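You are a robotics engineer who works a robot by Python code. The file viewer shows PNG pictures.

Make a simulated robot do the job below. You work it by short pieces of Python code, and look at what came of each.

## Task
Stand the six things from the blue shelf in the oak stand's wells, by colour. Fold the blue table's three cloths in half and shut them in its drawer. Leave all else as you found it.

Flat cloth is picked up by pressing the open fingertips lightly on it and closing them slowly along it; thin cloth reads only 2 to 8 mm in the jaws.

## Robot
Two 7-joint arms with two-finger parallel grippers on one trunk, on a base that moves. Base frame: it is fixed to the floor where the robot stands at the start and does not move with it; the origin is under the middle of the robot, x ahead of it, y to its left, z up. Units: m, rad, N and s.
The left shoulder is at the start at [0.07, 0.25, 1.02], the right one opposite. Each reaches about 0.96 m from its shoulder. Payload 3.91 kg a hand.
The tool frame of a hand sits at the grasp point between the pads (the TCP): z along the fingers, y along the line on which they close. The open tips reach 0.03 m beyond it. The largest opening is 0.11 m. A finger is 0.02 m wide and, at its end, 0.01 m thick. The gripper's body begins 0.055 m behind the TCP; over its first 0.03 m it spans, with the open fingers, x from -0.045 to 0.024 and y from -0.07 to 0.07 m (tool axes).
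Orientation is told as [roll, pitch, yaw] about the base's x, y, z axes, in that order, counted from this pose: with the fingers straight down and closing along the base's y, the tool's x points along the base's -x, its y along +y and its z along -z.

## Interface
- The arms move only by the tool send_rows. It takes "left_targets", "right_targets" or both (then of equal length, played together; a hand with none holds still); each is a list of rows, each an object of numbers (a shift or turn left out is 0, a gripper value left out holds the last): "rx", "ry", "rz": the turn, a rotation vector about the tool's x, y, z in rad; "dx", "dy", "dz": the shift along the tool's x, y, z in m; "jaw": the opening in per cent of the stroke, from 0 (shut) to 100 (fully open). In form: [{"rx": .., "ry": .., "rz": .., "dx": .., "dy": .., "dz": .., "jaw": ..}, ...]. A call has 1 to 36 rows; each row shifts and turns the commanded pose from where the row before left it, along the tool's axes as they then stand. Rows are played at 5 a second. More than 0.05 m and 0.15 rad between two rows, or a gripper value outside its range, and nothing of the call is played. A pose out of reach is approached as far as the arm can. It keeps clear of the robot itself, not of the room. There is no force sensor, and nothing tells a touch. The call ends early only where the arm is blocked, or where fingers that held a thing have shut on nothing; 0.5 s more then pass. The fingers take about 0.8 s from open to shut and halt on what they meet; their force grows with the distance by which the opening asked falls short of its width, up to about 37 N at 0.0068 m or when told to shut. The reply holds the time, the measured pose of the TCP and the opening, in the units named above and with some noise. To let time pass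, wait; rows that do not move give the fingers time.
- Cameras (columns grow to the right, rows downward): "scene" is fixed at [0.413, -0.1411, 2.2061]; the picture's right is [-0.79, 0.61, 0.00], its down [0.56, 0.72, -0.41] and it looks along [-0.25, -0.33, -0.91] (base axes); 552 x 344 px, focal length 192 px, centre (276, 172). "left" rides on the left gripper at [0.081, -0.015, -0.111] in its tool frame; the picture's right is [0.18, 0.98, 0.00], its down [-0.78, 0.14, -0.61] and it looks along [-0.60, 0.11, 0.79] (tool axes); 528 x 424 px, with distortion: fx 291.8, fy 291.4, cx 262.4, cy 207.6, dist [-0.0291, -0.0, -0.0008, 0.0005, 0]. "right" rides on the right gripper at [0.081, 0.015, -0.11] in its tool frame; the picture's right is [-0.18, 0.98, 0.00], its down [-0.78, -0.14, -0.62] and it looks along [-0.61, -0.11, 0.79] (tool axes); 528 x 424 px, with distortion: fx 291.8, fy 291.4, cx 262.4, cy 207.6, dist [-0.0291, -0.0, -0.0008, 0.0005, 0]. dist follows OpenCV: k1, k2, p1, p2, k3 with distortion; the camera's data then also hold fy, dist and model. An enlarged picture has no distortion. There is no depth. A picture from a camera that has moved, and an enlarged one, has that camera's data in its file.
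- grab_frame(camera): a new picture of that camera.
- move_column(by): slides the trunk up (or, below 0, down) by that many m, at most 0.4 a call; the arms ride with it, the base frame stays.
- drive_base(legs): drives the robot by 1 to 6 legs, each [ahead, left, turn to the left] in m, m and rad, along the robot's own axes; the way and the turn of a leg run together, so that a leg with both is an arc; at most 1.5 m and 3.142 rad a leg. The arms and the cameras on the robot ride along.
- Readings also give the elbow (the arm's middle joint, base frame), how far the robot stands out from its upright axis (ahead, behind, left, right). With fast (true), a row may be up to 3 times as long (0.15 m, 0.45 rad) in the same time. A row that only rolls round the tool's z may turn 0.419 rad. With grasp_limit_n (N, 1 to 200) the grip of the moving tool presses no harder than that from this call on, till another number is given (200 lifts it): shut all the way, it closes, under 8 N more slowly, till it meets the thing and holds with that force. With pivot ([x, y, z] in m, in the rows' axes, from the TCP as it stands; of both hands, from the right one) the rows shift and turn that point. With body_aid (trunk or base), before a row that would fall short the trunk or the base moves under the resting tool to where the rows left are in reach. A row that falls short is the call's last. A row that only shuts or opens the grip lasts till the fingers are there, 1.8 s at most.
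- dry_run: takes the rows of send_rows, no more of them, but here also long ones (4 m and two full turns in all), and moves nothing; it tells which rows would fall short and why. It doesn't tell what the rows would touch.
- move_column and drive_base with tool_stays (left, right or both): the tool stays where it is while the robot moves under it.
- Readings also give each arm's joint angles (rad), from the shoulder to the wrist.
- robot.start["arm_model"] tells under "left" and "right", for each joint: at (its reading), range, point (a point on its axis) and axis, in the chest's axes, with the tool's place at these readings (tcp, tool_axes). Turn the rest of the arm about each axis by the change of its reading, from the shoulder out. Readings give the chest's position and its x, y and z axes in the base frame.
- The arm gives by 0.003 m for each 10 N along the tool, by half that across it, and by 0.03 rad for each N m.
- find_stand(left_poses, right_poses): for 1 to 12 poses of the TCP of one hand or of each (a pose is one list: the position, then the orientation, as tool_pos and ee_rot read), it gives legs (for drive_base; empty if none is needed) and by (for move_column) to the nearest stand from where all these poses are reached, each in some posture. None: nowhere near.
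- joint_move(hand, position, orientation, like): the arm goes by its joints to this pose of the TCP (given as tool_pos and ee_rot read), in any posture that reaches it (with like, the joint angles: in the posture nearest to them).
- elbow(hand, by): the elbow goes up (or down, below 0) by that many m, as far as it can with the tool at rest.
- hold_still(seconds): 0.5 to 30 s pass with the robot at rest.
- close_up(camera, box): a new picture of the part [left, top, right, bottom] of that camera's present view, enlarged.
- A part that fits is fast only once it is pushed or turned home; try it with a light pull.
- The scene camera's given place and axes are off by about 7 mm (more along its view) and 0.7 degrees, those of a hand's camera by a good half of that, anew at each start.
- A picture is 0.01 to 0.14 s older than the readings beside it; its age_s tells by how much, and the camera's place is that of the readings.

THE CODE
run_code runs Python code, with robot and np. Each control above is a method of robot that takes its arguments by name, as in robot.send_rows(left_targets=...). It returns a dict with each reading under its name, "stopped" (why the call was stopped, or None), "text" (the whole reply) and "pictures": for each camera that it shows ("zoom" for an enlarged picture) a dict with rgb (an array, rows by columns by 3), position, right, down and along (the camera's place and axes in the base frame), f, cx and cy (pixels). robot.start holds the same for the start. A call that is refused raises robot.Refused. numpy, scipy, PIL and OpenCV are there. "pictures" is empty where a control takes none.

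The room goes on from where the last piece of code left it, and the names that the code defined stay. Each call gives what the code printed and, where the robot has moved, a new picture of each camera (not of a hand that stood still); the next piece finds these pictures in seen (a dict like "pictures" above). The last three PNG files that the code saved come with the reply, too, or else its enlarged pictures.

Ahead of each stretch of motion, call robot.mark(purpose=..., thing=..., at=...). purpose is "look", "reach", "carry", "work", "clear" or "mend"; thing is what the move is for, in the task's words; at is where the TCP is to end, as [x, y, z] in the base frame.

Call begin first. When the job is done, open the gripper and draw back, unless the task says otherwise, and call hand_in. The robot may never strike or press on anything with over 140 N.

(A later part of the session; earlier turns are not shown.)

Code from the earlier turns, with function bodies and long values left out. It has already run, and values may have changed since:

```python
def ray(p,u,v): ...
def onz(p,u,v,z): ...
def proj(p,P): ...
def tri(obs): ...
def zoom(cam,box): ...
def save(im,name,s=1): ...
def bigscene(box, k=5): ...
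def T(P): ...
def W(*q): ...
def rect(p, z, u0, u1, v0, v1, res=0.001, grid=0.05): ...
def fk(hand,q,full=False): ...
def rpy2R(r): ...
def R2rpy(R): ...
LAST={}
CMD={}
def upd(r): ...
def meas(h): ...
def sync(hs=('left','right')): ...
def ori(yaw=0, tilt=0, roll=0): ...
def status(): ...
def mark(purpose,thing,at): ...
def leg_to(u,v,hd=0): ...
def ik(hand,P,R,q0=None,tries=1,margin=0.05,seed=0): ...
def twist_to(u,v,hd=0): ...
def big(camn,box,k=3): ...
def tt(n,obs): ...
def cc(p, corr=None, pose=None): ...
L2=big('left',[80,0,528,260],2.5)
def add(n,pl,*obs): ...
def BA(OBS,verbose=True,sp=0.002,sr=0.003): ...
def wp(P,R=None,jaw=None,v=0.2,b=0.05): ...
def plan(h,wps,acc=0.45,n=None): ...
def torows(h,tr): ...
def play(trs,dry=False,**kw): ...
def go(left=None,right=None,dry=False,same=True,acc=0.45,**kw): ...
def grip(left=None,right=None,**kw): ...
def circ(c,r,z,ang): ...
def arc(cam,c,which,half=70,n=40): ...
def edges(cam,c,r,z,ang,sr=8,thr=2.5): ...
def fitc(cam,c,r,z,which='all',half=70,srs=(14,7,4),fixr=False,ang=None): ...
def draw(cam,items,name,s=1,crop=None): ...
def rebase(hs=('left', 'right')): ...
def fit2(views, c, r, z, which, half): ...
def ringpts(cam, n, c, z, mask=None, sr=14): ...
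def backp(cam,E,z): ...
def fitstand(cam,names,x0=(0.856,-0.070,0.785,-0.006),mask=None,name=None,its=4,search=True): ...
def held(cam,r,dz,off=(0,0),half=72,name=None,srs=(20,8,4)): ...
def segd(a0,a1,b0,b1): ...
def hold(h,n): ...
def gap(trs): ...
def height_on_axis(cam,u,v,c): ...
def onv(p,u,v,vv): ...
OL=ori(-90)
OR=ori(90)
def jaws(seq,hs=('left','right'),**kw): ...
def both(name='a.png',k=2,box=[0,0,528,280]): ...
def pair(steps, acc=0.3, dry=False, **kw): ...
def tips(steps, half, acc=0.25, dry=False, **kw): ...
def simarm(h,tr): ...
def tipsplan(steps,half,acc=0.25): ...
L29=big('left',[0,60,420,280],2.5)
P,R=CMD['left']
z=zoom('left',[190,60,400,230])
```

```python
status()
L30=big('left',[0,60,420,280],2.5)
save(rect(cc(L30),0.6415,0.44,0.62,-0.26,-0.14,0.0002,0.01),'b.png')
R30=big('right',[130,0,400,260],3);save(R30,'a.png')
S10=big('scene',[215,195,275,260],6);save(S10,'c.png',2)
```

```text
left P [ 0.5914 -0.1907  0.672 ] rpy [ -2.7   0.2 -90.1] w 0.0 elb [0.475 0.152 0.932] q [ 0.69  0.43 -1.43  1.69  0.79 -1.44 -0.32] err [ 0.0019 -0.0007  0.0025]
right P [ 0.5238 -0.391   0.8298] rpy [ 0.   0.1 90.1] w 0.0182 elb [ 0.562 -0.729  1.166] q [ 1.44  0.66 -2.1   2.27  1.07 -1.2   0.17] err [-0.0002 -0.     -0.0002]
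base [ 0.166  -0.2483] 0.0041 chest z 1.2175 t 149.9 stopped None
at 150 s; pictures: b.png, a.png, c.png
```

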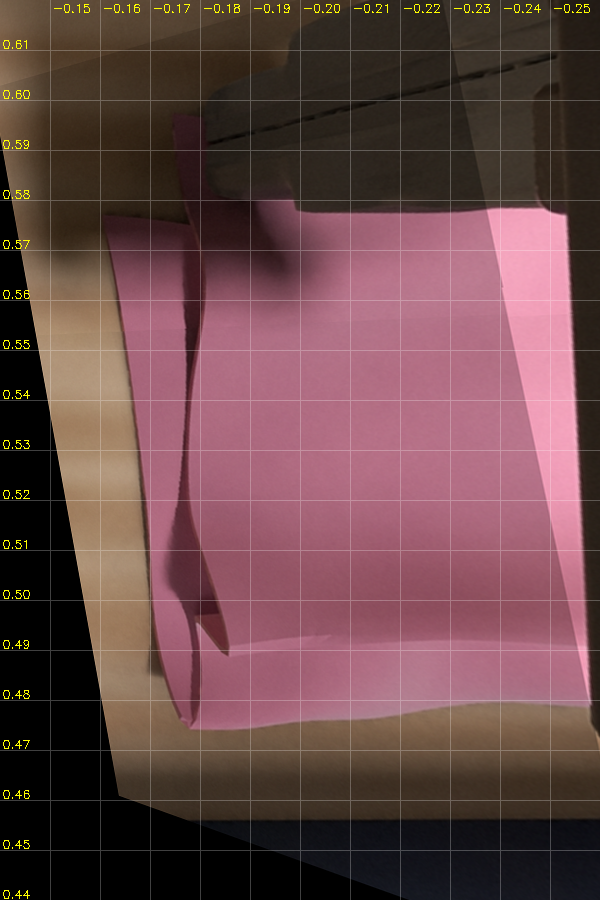

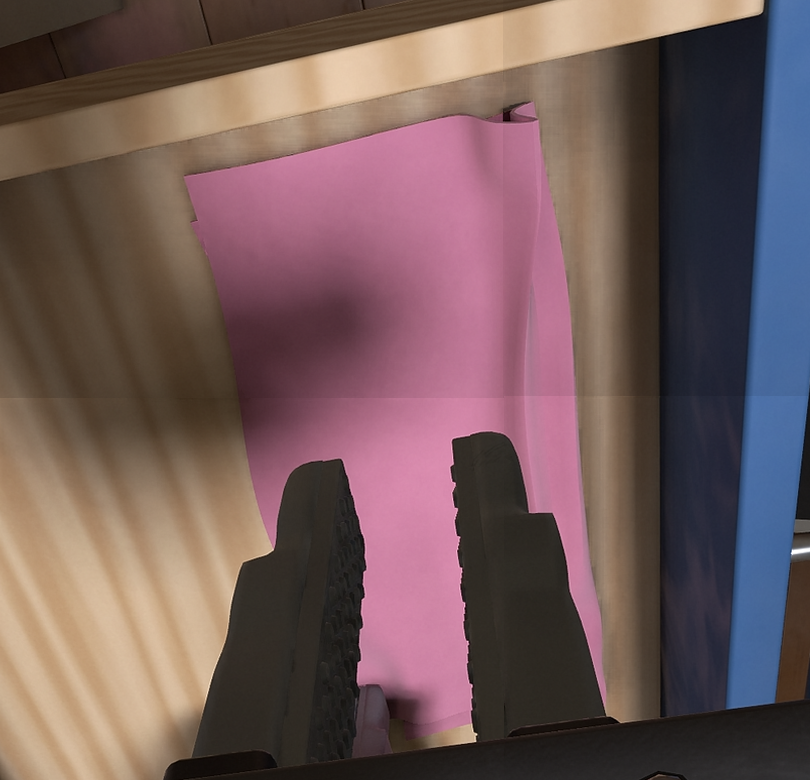

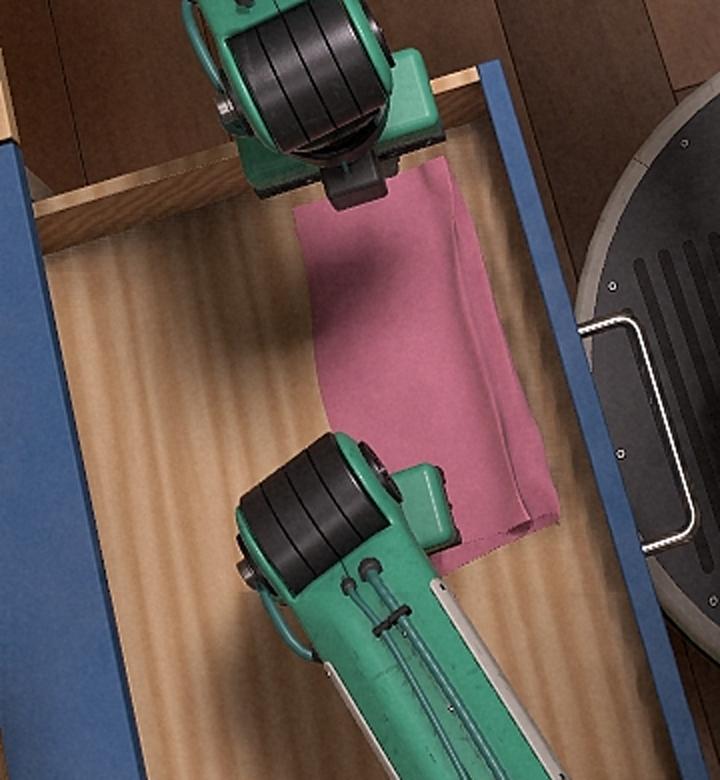

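```python
P,R=CMD['left'];tip=P+0.03*R[:,2]
R7_=ori(-90,-7)
tgt=tip+[-0.013,0.011,0.0012]
mark('mend','pink cloth (left corner)',tgt-0.03*R7_[:,2])
go([wp(tgt-0.03*R7_[:,2],R7_,v=0.02)],acc=0.1);status()
L31=big('left',[0,60,420,280],2.5)
save(rect(cc(L31),0.6415,0.44,0.62,-0.26,-0.14,0.0002,0.01),'b.png')
R31=big('right',[130,0,400,260],3);save(R31,'a.png')
```

```text
left P [ 0.5804 -0.18    0.6721] rpy [ -6.6  -0.3 -90.1] w 0.0 elb [0.469 0.161 0.933] q [ 0.68  0.46 -1.42  1.7   0.86 -1.45 -0.35] err [ 0.0018 -0.001   0.0016]
right P [ 0.5238 -0.391   0.8299] rpy [ 0.   0.1 90.1] w 0.0182 elb [ 0.562 -0.729  1.166] q [ 1.44  0.66 -2.1   2.27  1.07 -1.2   0.17] err [-0.0002 -0.     -0.0001]
base [ 0.166  -0.2483] 0.0041 chest z 1.2175 t 151.4 stopped None
at 151 s; pictures: scene, left, b.png, a.png
```

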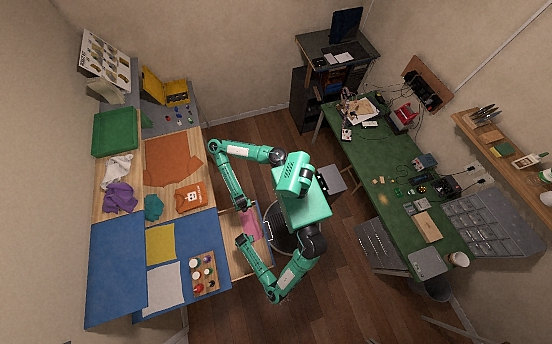

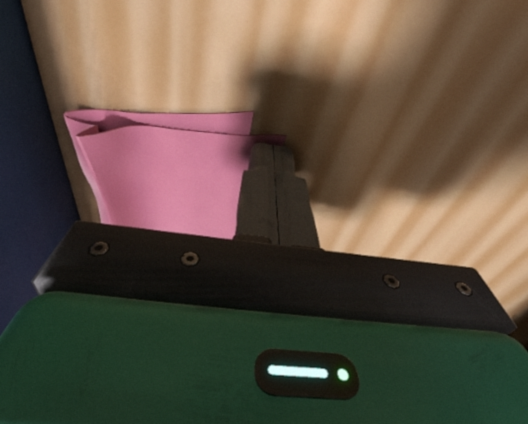

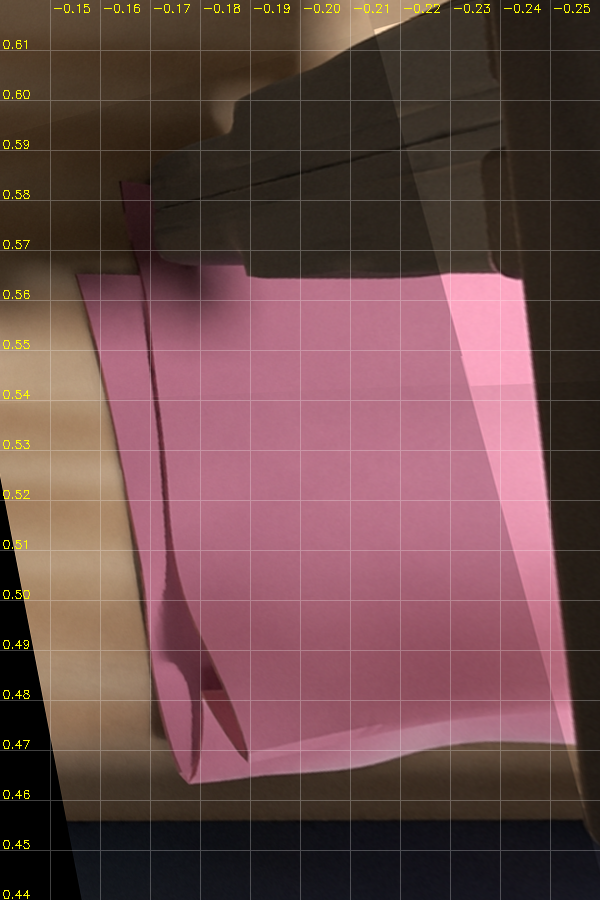

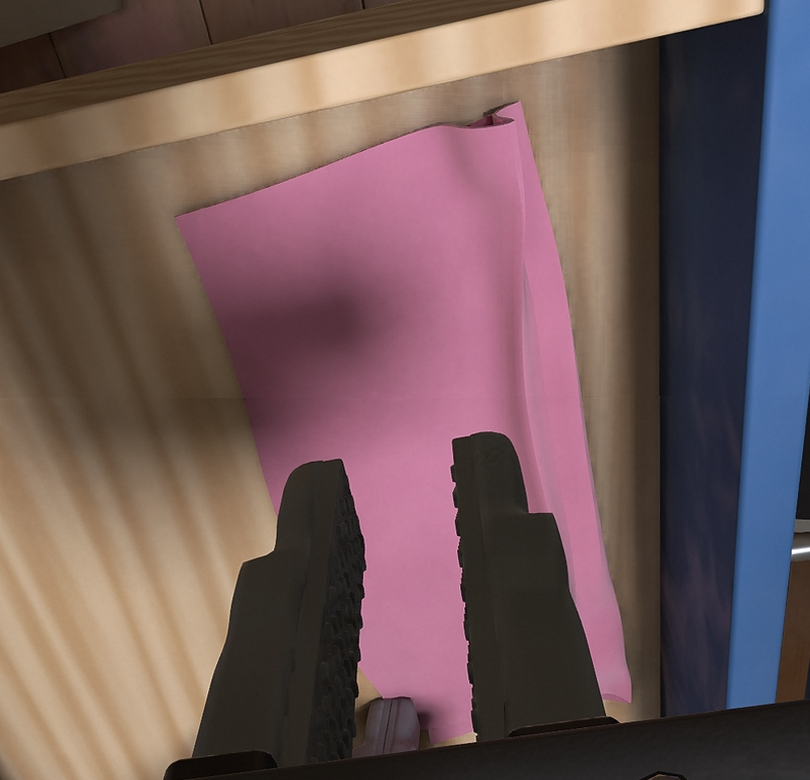

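```python
c=cc(L2);p=T(onz(c,1083,597,1.085));o,d=ray(c,1062,570);o=T(o);d=T(d);print('shelf corner',p,'underside',o+d*(p[0]-o[0])/d[0])
P,R=CMD['left']
mark('clear','pink cloth',[0.62,-0.155,0.87])
lw=[wp(P+[0,0,0.04],v=0.1,b=0.02),wp((0.62,-0.155,0.87),OL,jaw=32)]
rw=[wp((0.61,-0.355,0.865),OR,jaw=32)]
tl=plan('left',lw);tr=plan('right',rw,n=len(tl));print(gap({'left':tl,'right':tr}))
play({'left':tl,'right':tr});status()
L32=big('left',[0,0,528,280],2);R32=big('right',[0,0,528,280],2)
save(np.hstack([rect(cc(L32),0.6415,0.43,0.70,-0.47,-0.12,0.0005),rect(cc(R32),0.638,0.43,0.70,-0.47,-0.12,0.0005)]),'a.png')
```

```text
shelf corner [1.0858 0.0043 1.085 ] underside [1.0858 0.007  1.07  ]
[0.22 0.21 0.21 0.2  0.2  0.2  0.2  0.2 ]
left P [ 0.6205 -0.1552  0.8694] rpy [  0.1  -0.1 -90.2] w 0.0361 elb [0.517 0.199 1.008] q [ 0.91  0.56 -1.26  2.04  1.04 -1.74 -0.23] err [ 0.0005 -0.0002 -0.0006]
right P [ 0.6102 -0.3546  0.8653] rpy [ 0.2  0.1 90.2] w 0.0364 elb [ 0.586 -0.697  1.196] q [ 1.53  0.56 -2.    2.08  1.32 -1.2  -0.01] err [0.0002 0.0004 0.0003]
base [ 0.166  -0.2483] 0.0041 chest z 1.2164 t 154.2 stopped None
at 154 s; pictures: scene, right, left, a.png
```

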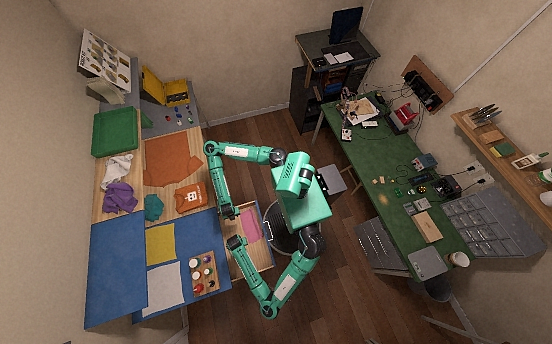

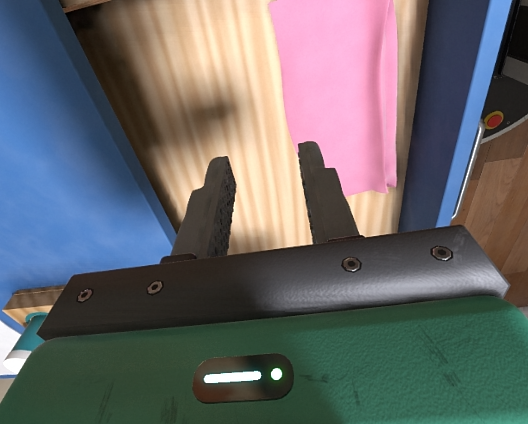

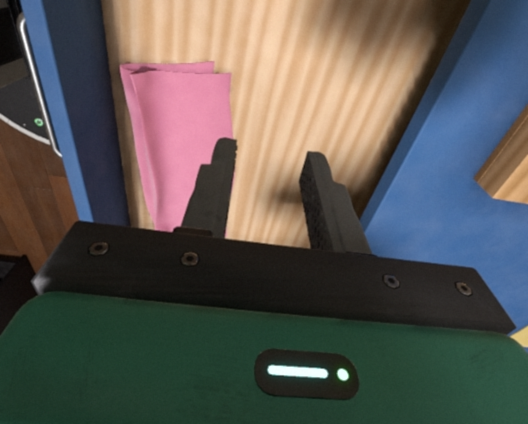

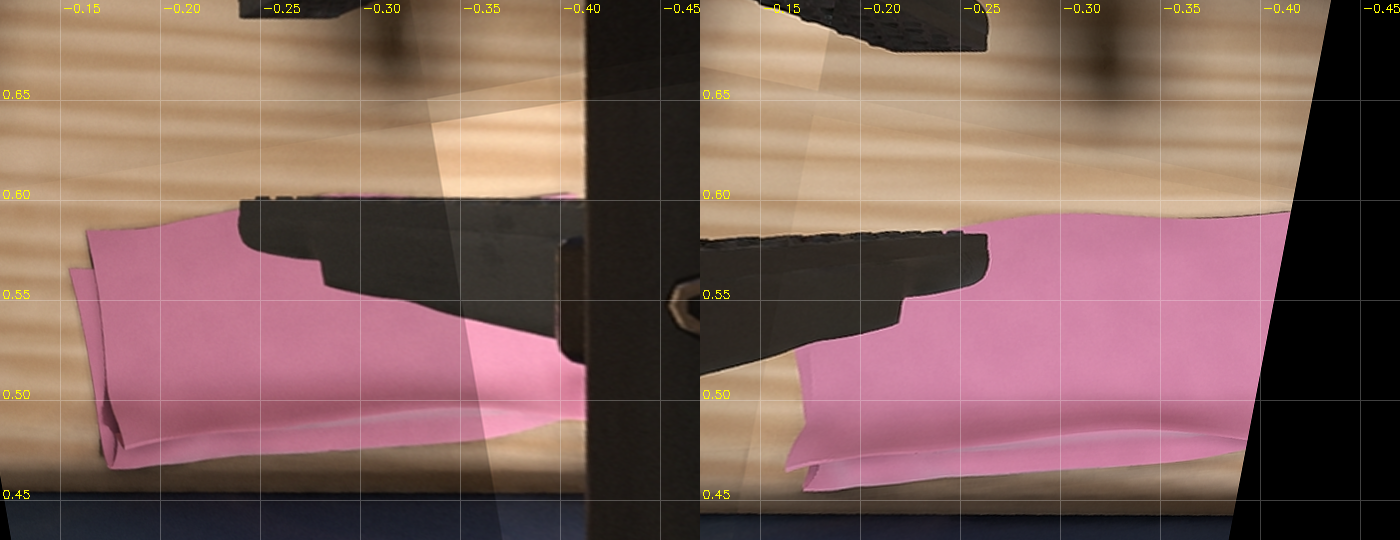

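```python
mark('reach','yellow cloth',[1.02,-0.245,0.815])
upd(robot.drive_base(legs=[twist_to(0.37,-0.335)]));sync();status()
lw=[wp((0.93,-0.246,0.85),OL,b=0.04),wp((1.02,-0.246,0.815),OL,v=0.15)]
rw=[wp((0.92,-0.444,0.845),OR,b=0.04),wp((1.01,-0.444,0.81),OR,v=0.15)]
tl=plan('left',lw+[wp((1.09,-0.246,0.79))]);tr=plan('right',rw+[wp((1.08,-0.444,0.79))])
print(simarm('left',tl)[-1],simarm('right',tr)[-1])
r=play({'left':tl,'right':tr},dry=True)
if 'every row is in reach' in r['text']:
    go(lw,rw);status()
    L33=big('left',[0,0,528,280],2);R33=big('right',[0,0,528,280],2)
    save(np.hstack([rect(cc(L33),0.762,1.0,1.2,-0.34,-0.17,0.0003,0.01),rect(cc(R33),0.757,1.0,1.2,-0.52,-0.35,0.0003,0.01)]),'a.png')
```

```text
left P [ 0.8233 -0.2434  0.8702] rpy [  0.2  -0.2 -90.2] w 0.0361 elb [0.722 0.109 1.008] q [ 0.91  0.56 -1.26  2.04  1.04 -1.74 -0.23] err [0. 0. 0.]
right P [ 0.8126 -0.443   0.8665] rpy [ 0.   0.1 90. ] w 0.0364 elb [ 0.789 -0.786  1.196] q [ 1.54  0.57 -2.    2.08  1.31 -1.2  -0.01] err [0. 0. 0.]
base [ 0.3689 -0.337 ] 0.0001 chest z 1.2168 t 156.1 stopped None
(np.float64(3.147415956263123e-06), array([ 1.0821,  0.189 , -1.2529,  0.9159,  1.0612, -1.4444, -0.8869]), array([ 0.7956, -0.0284,  1.0362]), array([ 1.0901, -0.246 ,  0.98  ])) (np.float64(3.086009966096255e-06), array([ 1.3592,  0.2514, -1.8842,  0.9975,  1.5946, -1.1526, -0.7991]), array([ 0.8237, -0.6657,  1.1298]), array([ 1.0801, -0.4441,  0.98  ]))
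10 rows; dry: every row is in reach
left P [ 1.021  -0.2463  0.8139] rpy [  0.1  -0.2 -90.2] w 0.0361 elb [0.773 0.034 1.024] q [ 1.02  0.35 -1.25  1.33  1.04 -1.55 -0.68] err [ 0.001  -0.0003 -0.0011]
right P [ 1.0116 -0.4444  0.8084] rpy [ 0.1  0.  90.1] w 0.0364 elb [ 0.815 -0.721  1.157] q [ 1.43  0.39 -1.93  1.37  1.52 -1.14 -0.55] err [ 0.0016 -0.0004 -0.0016]
base [ 0.3688 -0.337 ] 0.0001 chest z 1.2166 t 158.2 stopped None
at 158 s; pictures: scene, right, left, a.png
```

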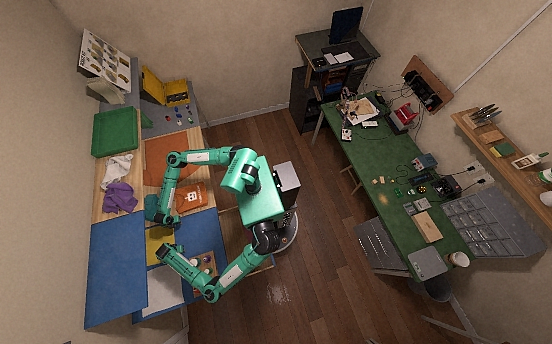

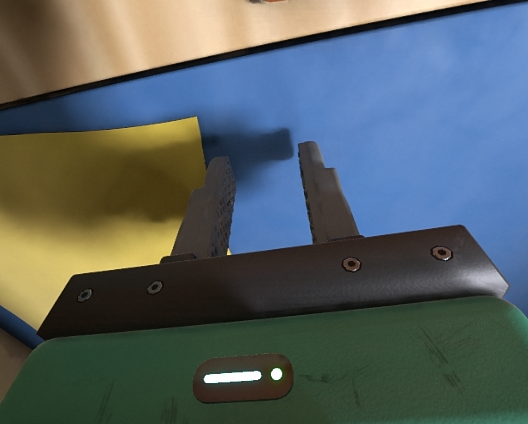

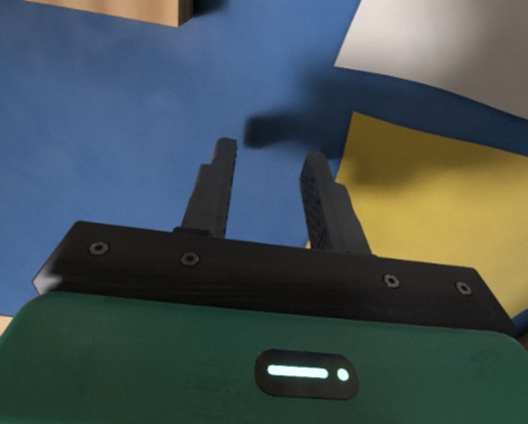

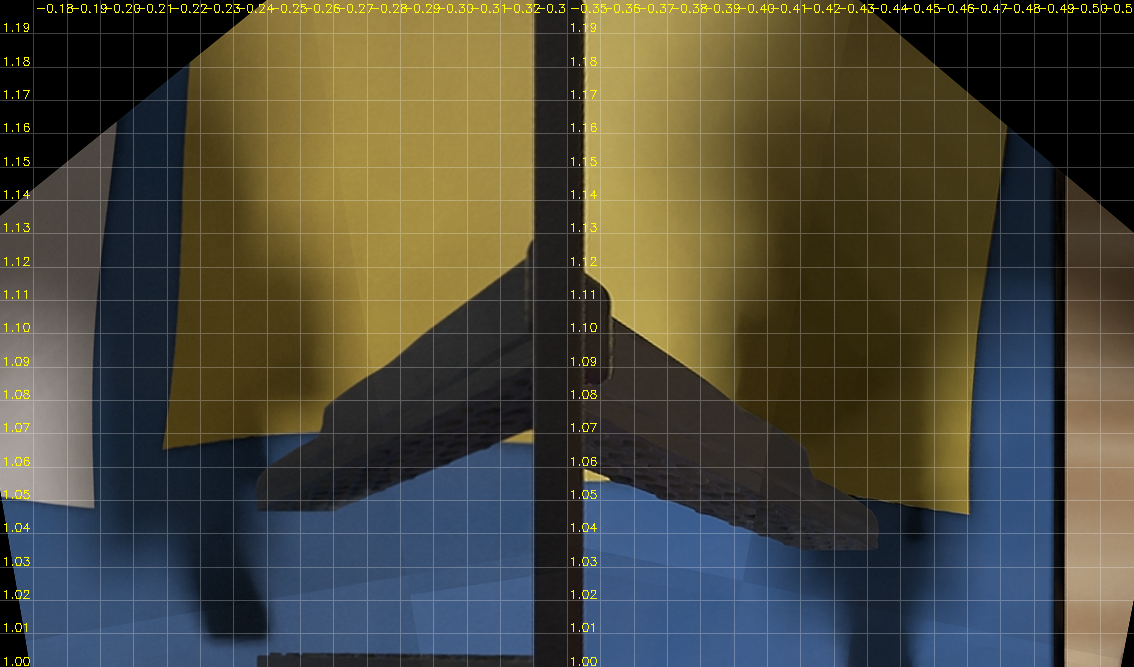

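```python
def pinch(seq=(27,21,15,0,0)):
    return play({h:[(CMD[h][0]+[0,0,-0.0001*(i+1)],CMD[h][1],float(j)) for i,j in enumerate(seq)] for h in('left','right')},grasp_limit_n=200)
rebase()
mark('reach','yellow cloth',[1.095,-0.245,0.791])
go([wp((1.095,-0.245,0.806),v=0.1,b=0.008),wp((1.095,-0.245,0.7905),v=0.03)],[wp((1.076,-0.445,0.801),v=0.1,b=0.008),wp((1.076,-0.445,0.7855),v=0.03)]);status()
a,b=both(box=[130,60,400,240],k=3)
```

```text
left P [ 1.096  -0.2454  0.7932] rpy [  0.2   0.3 -90.2] w 0.0325 elb [ 0.796 -0.029  1.038] q [ 1.08  0.19 -1.24  0.92  1.05 -1.46 -0.89] err [ 0.001  -0.0004  0.0027]
right P [ 1.0755 -0.4448  0.7884] rpy [ 0.   0.1 90.1] w 0.0328 elb [ 0.824 -0.674  1.132] q [ 1.37  0.26 -1.9   1.04  1.58 -1.15 -0.77] err [-0.0005  0.0002  0.0029]
base [ 0.3688 -0.337 ] 0.0001 chest z 1.2167 t 160.4 stopped None
at 160 s; pictures: scene, right, left, a.png
```

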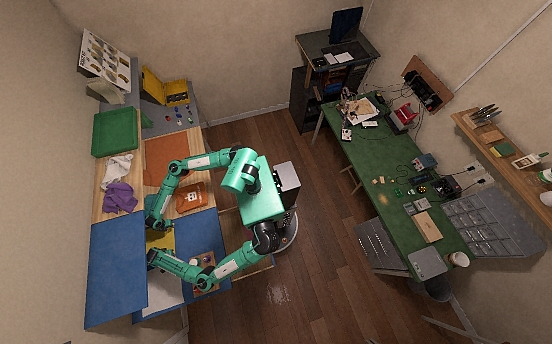

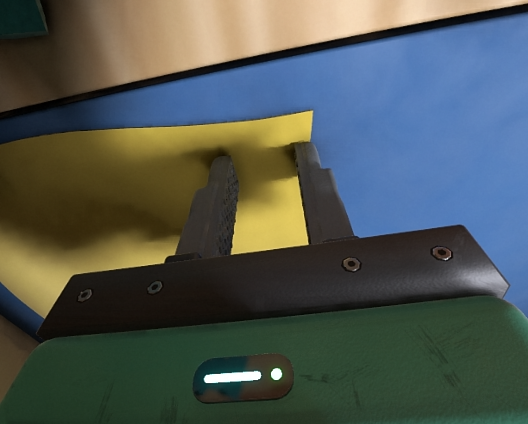

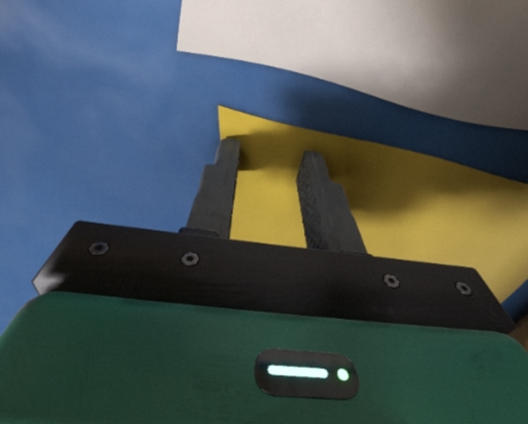

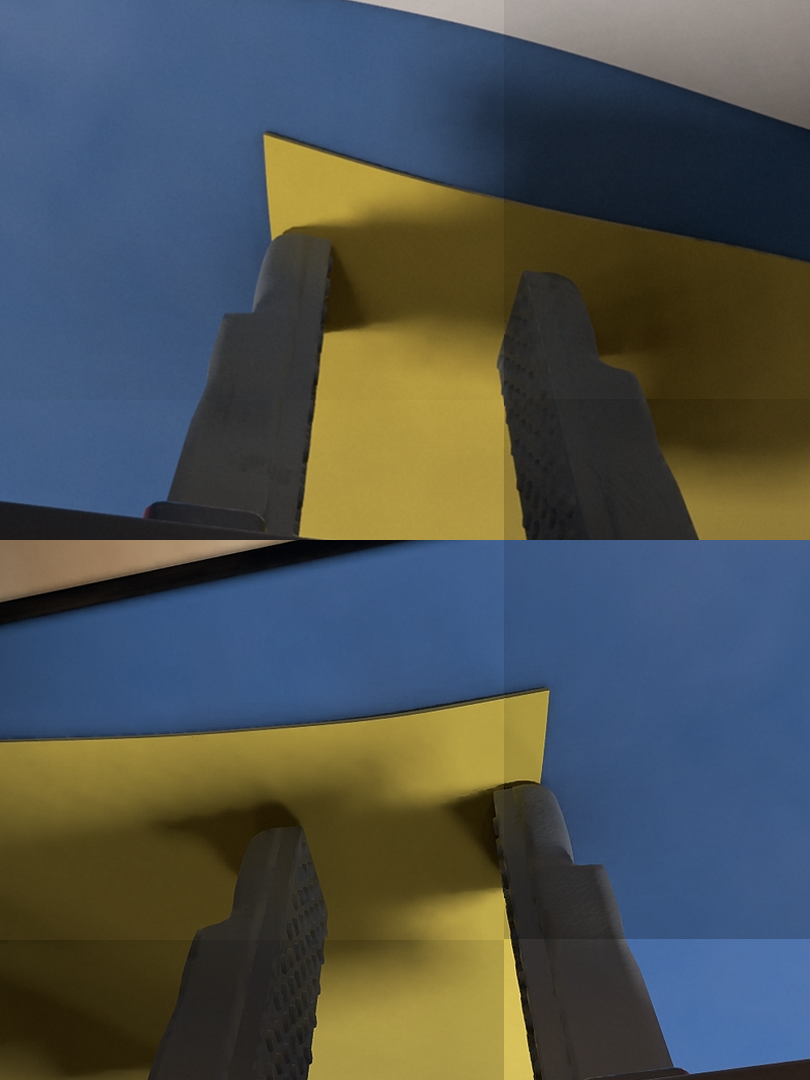

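```python
pinch((25,21,17,13,0,0,0));status()
a,b=both(box=[130,60,400,240],k=3)
```

```text
left P [ 1.0959 -0.2455  0.7933] rpy [  0.3   0.1 -90.4] w 0.0022 elb [ 0.796 -0.028  1.037] q [ 1.08  0.19 -1.23  0.93  1.05 -1.45 -0.89] err [ 0.0009 -0.0005  0.0035]
right P [ 1.0759 -0.4448  0.7885] rpy [ 0.2  0.1 90.1] w 0.0048 elb [ 0.824 -0.673  1.132] q [ 1.37  0.26 -1.89  1.04  1.58 -1.15 -0.77] err [-0.0001  0.0002  0.0037]
base [ 0.3688 -0.337 ] 0.0001 chest z 1.2165 t 167.6 stopped None
at 168 s; pictures: scene, right, left, a.png
```

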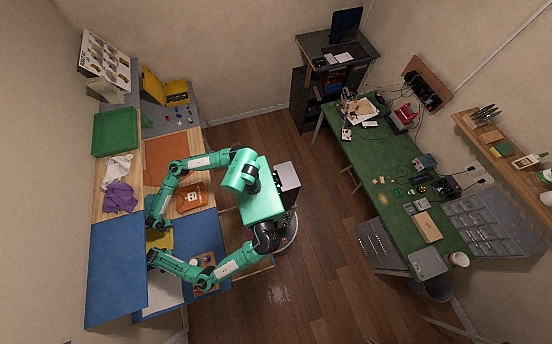

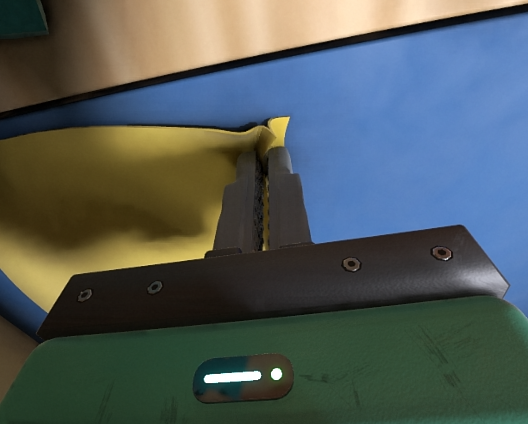

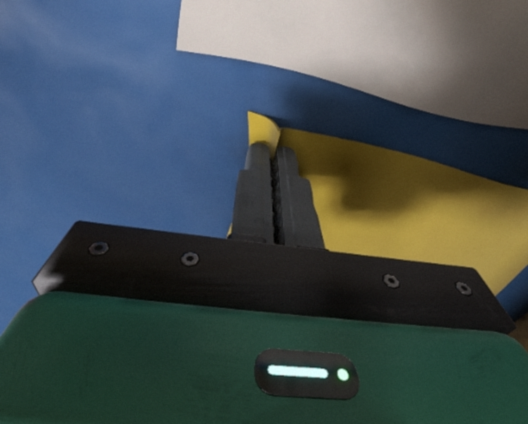

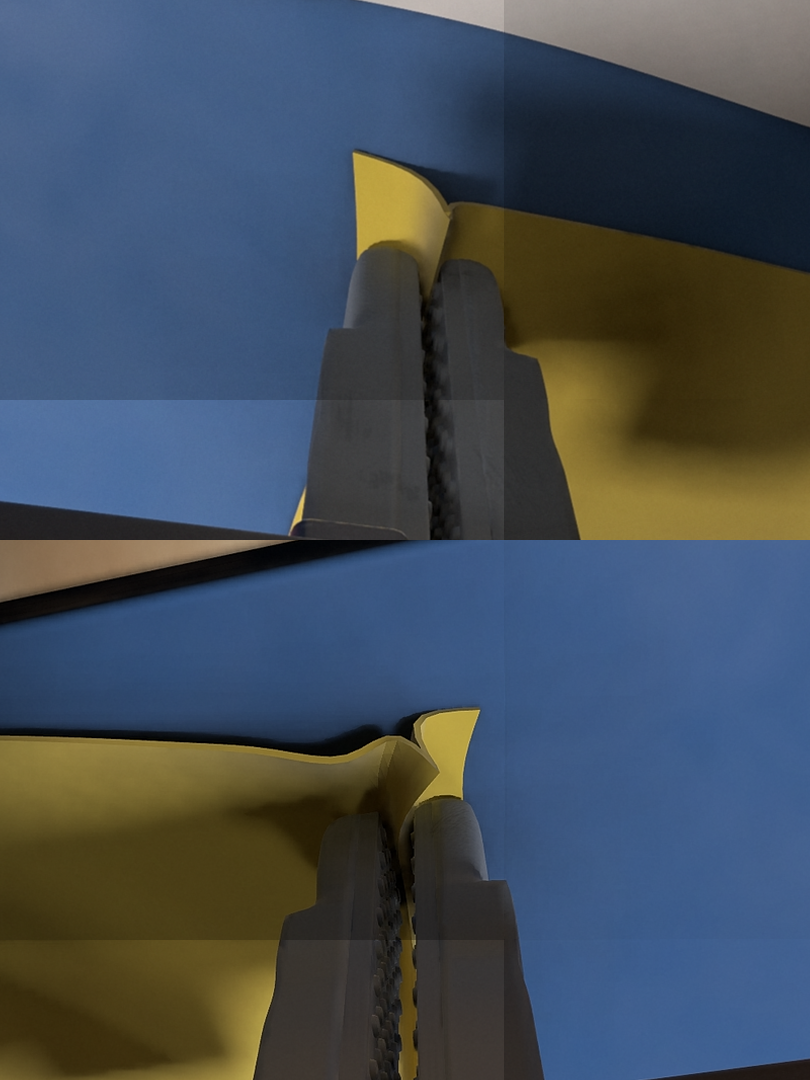

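```python
HALF=(CMD['left'][0][1]-CMD['right'][0][1])/2;VC=-0.345
st=[((1.075,VC,0.776),0,0.05,0.008),((1.005,VC,0.788),0,0.1,0.015),((0.925,VC,0.90),0,0.13,0.04),((0.90,VC,1.0),0,0.12,0)]
trs=tipsplan(st,HALF)
print('highest wrist under shelf',max(p[2]+0.19+0.05 for p,R,j in trs['left'] if p[0]+0.05>1.08))
r=play(dict(trs),dry=True)
if 'every row is in reach' in r['text']:
    mark('carry','yellow cloth',[0.61,-0.205,0.89])
    play(trs);status()
    if min(LAST['left_width'],LAST['right_width'])>0.001:
        upd(robot.drive_base(legs=[twist_to(0.17,-0.295)]));sync();status()
a,b=both()
```

```text
highest wrist under shelf 1.0560018560422533
18 rows; dry: every row is in reach
left P [ 0.9072 -0.2459  1.0342] rpy [  0.    0.  -90.2] w 0.0022 elb [0.792 0.101 1.16 ] q [ 1.39  0.54 -1.33  1.88  1.46 -1.76 -0.26] err [ 0.0012 -0.0009  0.0002]
right P [ 0.8944 -0.4453  1.0304] rpy [ 0.2  0.1 89.8] w 0.0022 elb [ 0.779 -0.793  1.286] q [ 1.78  0.59 -1.82  1.94  1.7  -1.4  -0.25] err [ 0.0004 -0.0003  0.0004]
base [ 0.3688 -0.337 ] 0.0001 chest z 1.2173 t 171.6 stopped None
left P [ 0.708  -0.2028  1.0339] rpy [  0.    0.  -90.2] w 0.0022 elb [0.592 0.145 1.16 ] q [ 1.39  0.54 -1.33  1.88  1.46 -1.76 -0.26] err [0. 0. 0.]
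right P [ 0.6952 -0.4025  1.0301] rpy [ 0.2  0.1 89.8] w 0.0022 elb [ 0.578 -0.749  1.286] q [ 1.78  0.59 -1.82  1.94  1.7  -1.4  -0.26] err [0. 0. 0.]
base [ 0.1715 -0.2934] 0.0021 chest z 1.2171 t 173.9 stopped None
at 177 s; pictures: scene, right, left, a.png
```

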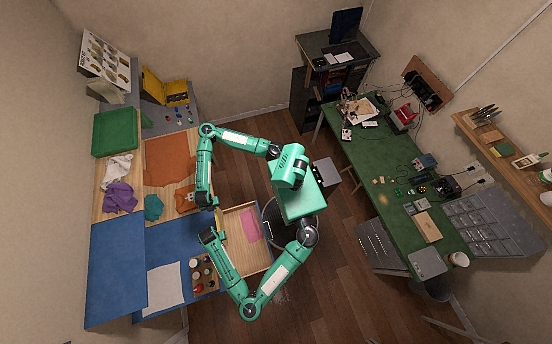

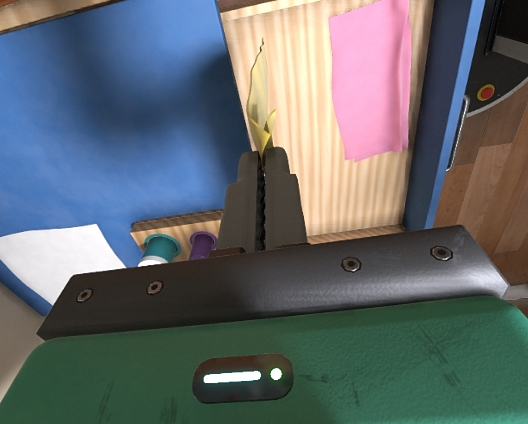

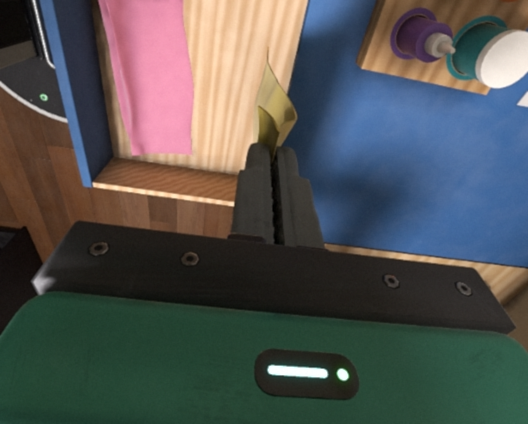

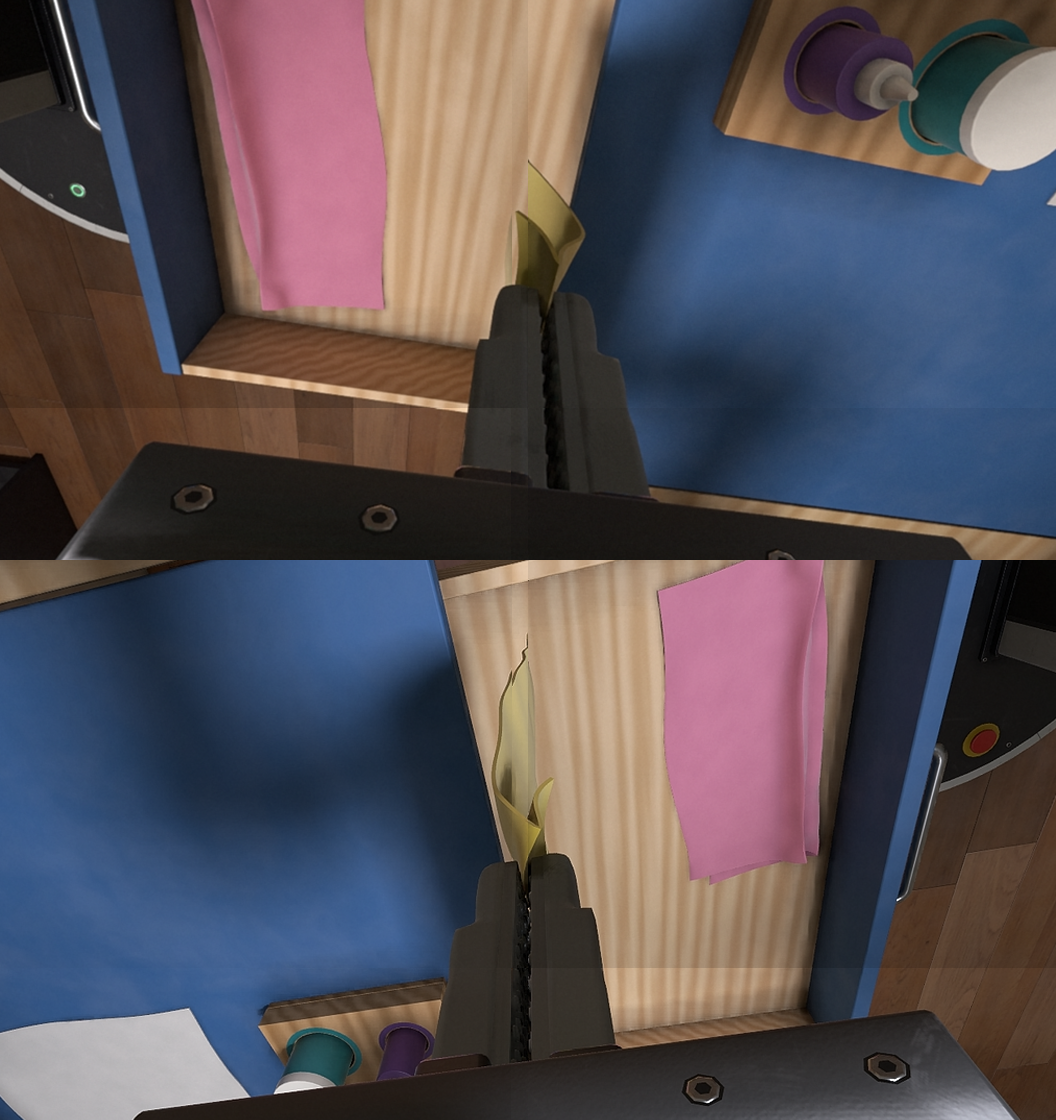

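```python
VC=-0.303
st=[((0.612,VC,0.915),0,0.09,0.03),((0.602,VC,0.858),0,0.05,0.008),((0.660,VC,0.80),8,0.06,0.02),((0.712,VC,0.742),18,0.06,0.006),((0.708,VC,0.722),20,0.04,0)]
trs=tipsplan(st,HALF,acc=0.15)
for h in trs: o=simarm(h,trs[h]);print(h,min(x[2][2] for x in o),max(x[0] for x in o))
r=play(dict(trs),dry=True)
if 'every row is in reach' in r['text']:
    mark('work','yellow cloth (fold)',[0.704,VC+HALF,0.754])
    play(trs);status()
    L34,R34=both()
    S11=big('scene',[205,190,285,290],6)
    save(np.hstack([rect(cc(L34),0.641,0.55,0.76,-0.30,-0.13,0.0004,0.01),rect(cc(R34),0.638,0.55,0.76,-0.47,-0.30,0.0004,0.01),rect(cc(S11),0.638,0.55,0.76,-0.47,-0.13,0.0004,0.01)]),'b.png')
```

```text
left 1.0267280483425902 1.1433007778480501e-06
right 1.125146592196371 1.6390389189824744e-06
31 rows; dry: every row is in reach
left P [ 0.7036 -0.2029  0.754 ] rpy [ 20.1  -0.1 -90.2] w 0.0022 elb [0.54  0.144 1.025] q [ 1.    0.54 -1.64  1.81  0.64 -1.29 -0.13] err [-0.0001  0.0001 -0.0002]
right P [ 0.6907 -0.4027  0.7503] rpy [-19.9   0.   90.1] w 0.0022 elb [ 0.593 -0.715  1.127] q [ 1.35  0.48 -2.11  1.85  0.75 -1.06  0.17] err [-0.001   0.0003  0.0001]
base [ 0.1717 -0.2934] 0.0021 chest z 1.2166 t 184.1 stopped None
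at 184 s; pictures: scene, right, left, a.png, b.png
```

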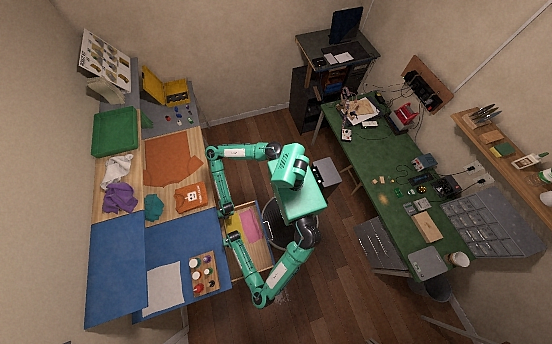

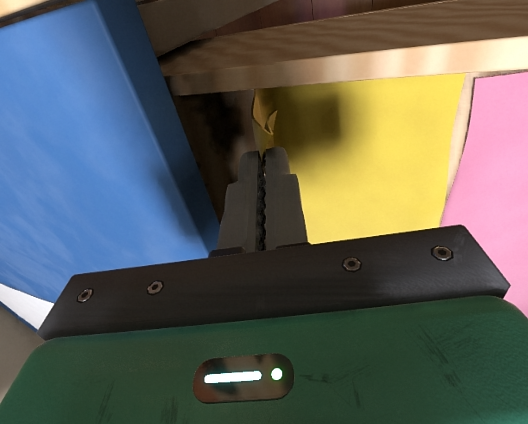

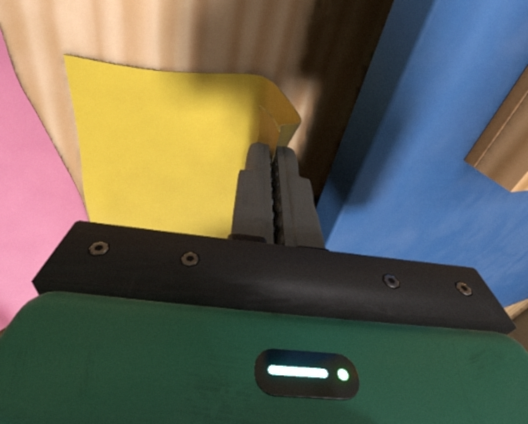

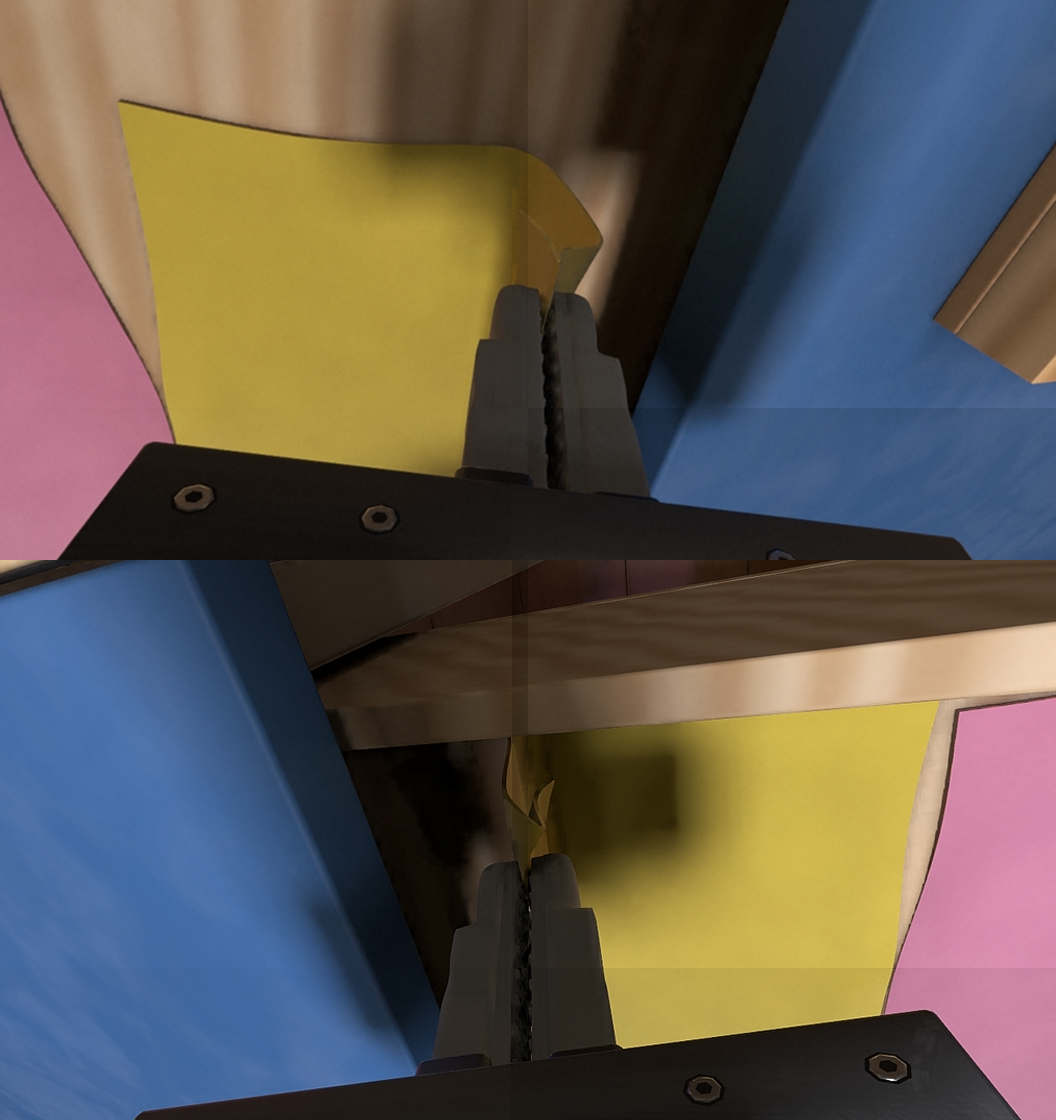

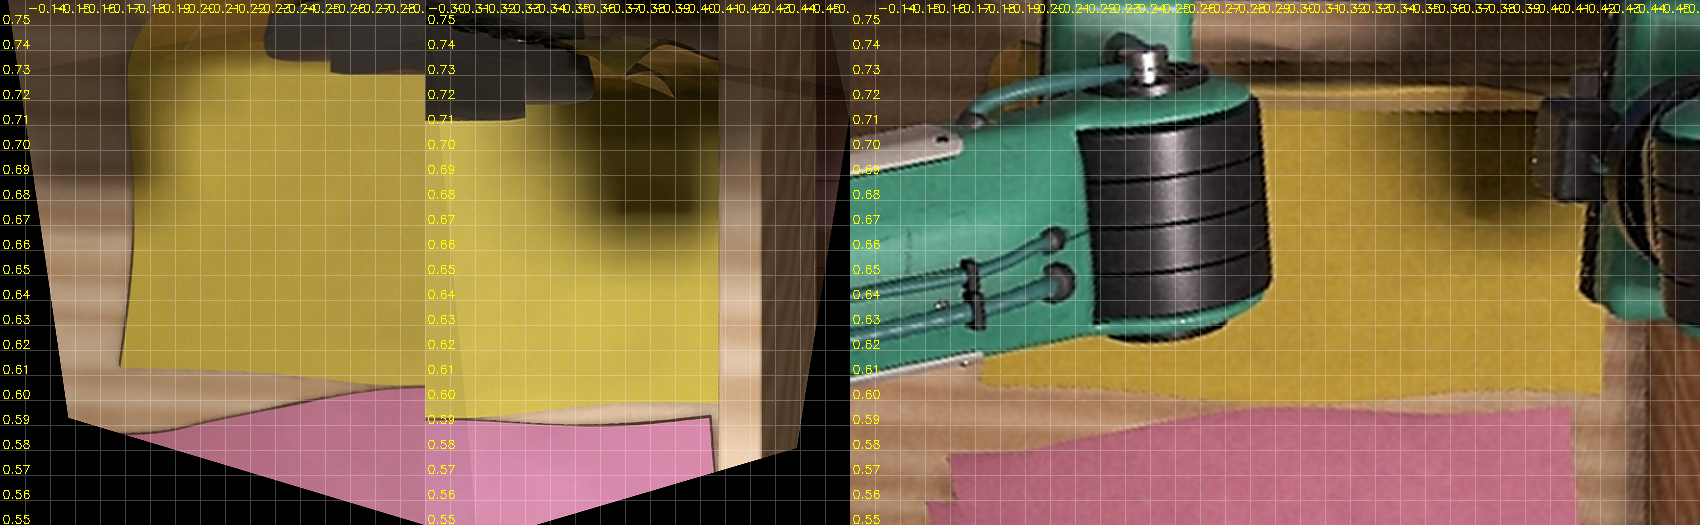

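```python
st=[((0.685,VC,0.698),20,0.05,0.015),((0.655,VC,0.664),20,0.04,0.005),((0.648,VC,0.652),20,0.03,0)]
trs=tipsplan(st,HALF,acc=0.15)
mark('work','yellow cloth (fold)',[0.644,VC+HALF,0.684])
play(trs);status()
L35,R35=both()
S12=big('scene',[205,190,285,290],6)
save(np.hstack([rect(cc(L35),0.643,0.55,0.76,-0.30,-0.13,0.0004,0.01),rect(cc(S12),0.638,0.55,0.76,-0.47,-0.13,0.0004,0.01)]),'b.png')
```

```text
left P [ 0.6432 -0.203   0.6841] rpy [ 20.1  -0.1 -90.2] w 0.0022 elb [0.513 0.141 0.987] q [ 0.87  0.53 -1.72  1.8   0.47 -1.24 -0.02] err [-0.0005 -0.     -0.0001]
right P [ 0.6305 -0.4025  0.6803] rpy [-19.9  -0.1  90.1] w 0.0022 elb [ 0.577 -0.708  1.071] q [ 1.19  0.46 -2.16  1.84  0.54 -1.07  0.31] err [-0.0012  0.0005  0.0001]
base [ 0.1717 -0.2934] 0.0021 chest z 1.2171 t 187.3 stopped None
at 187 s; pictures: scene, right, left, a.png, b.png
```

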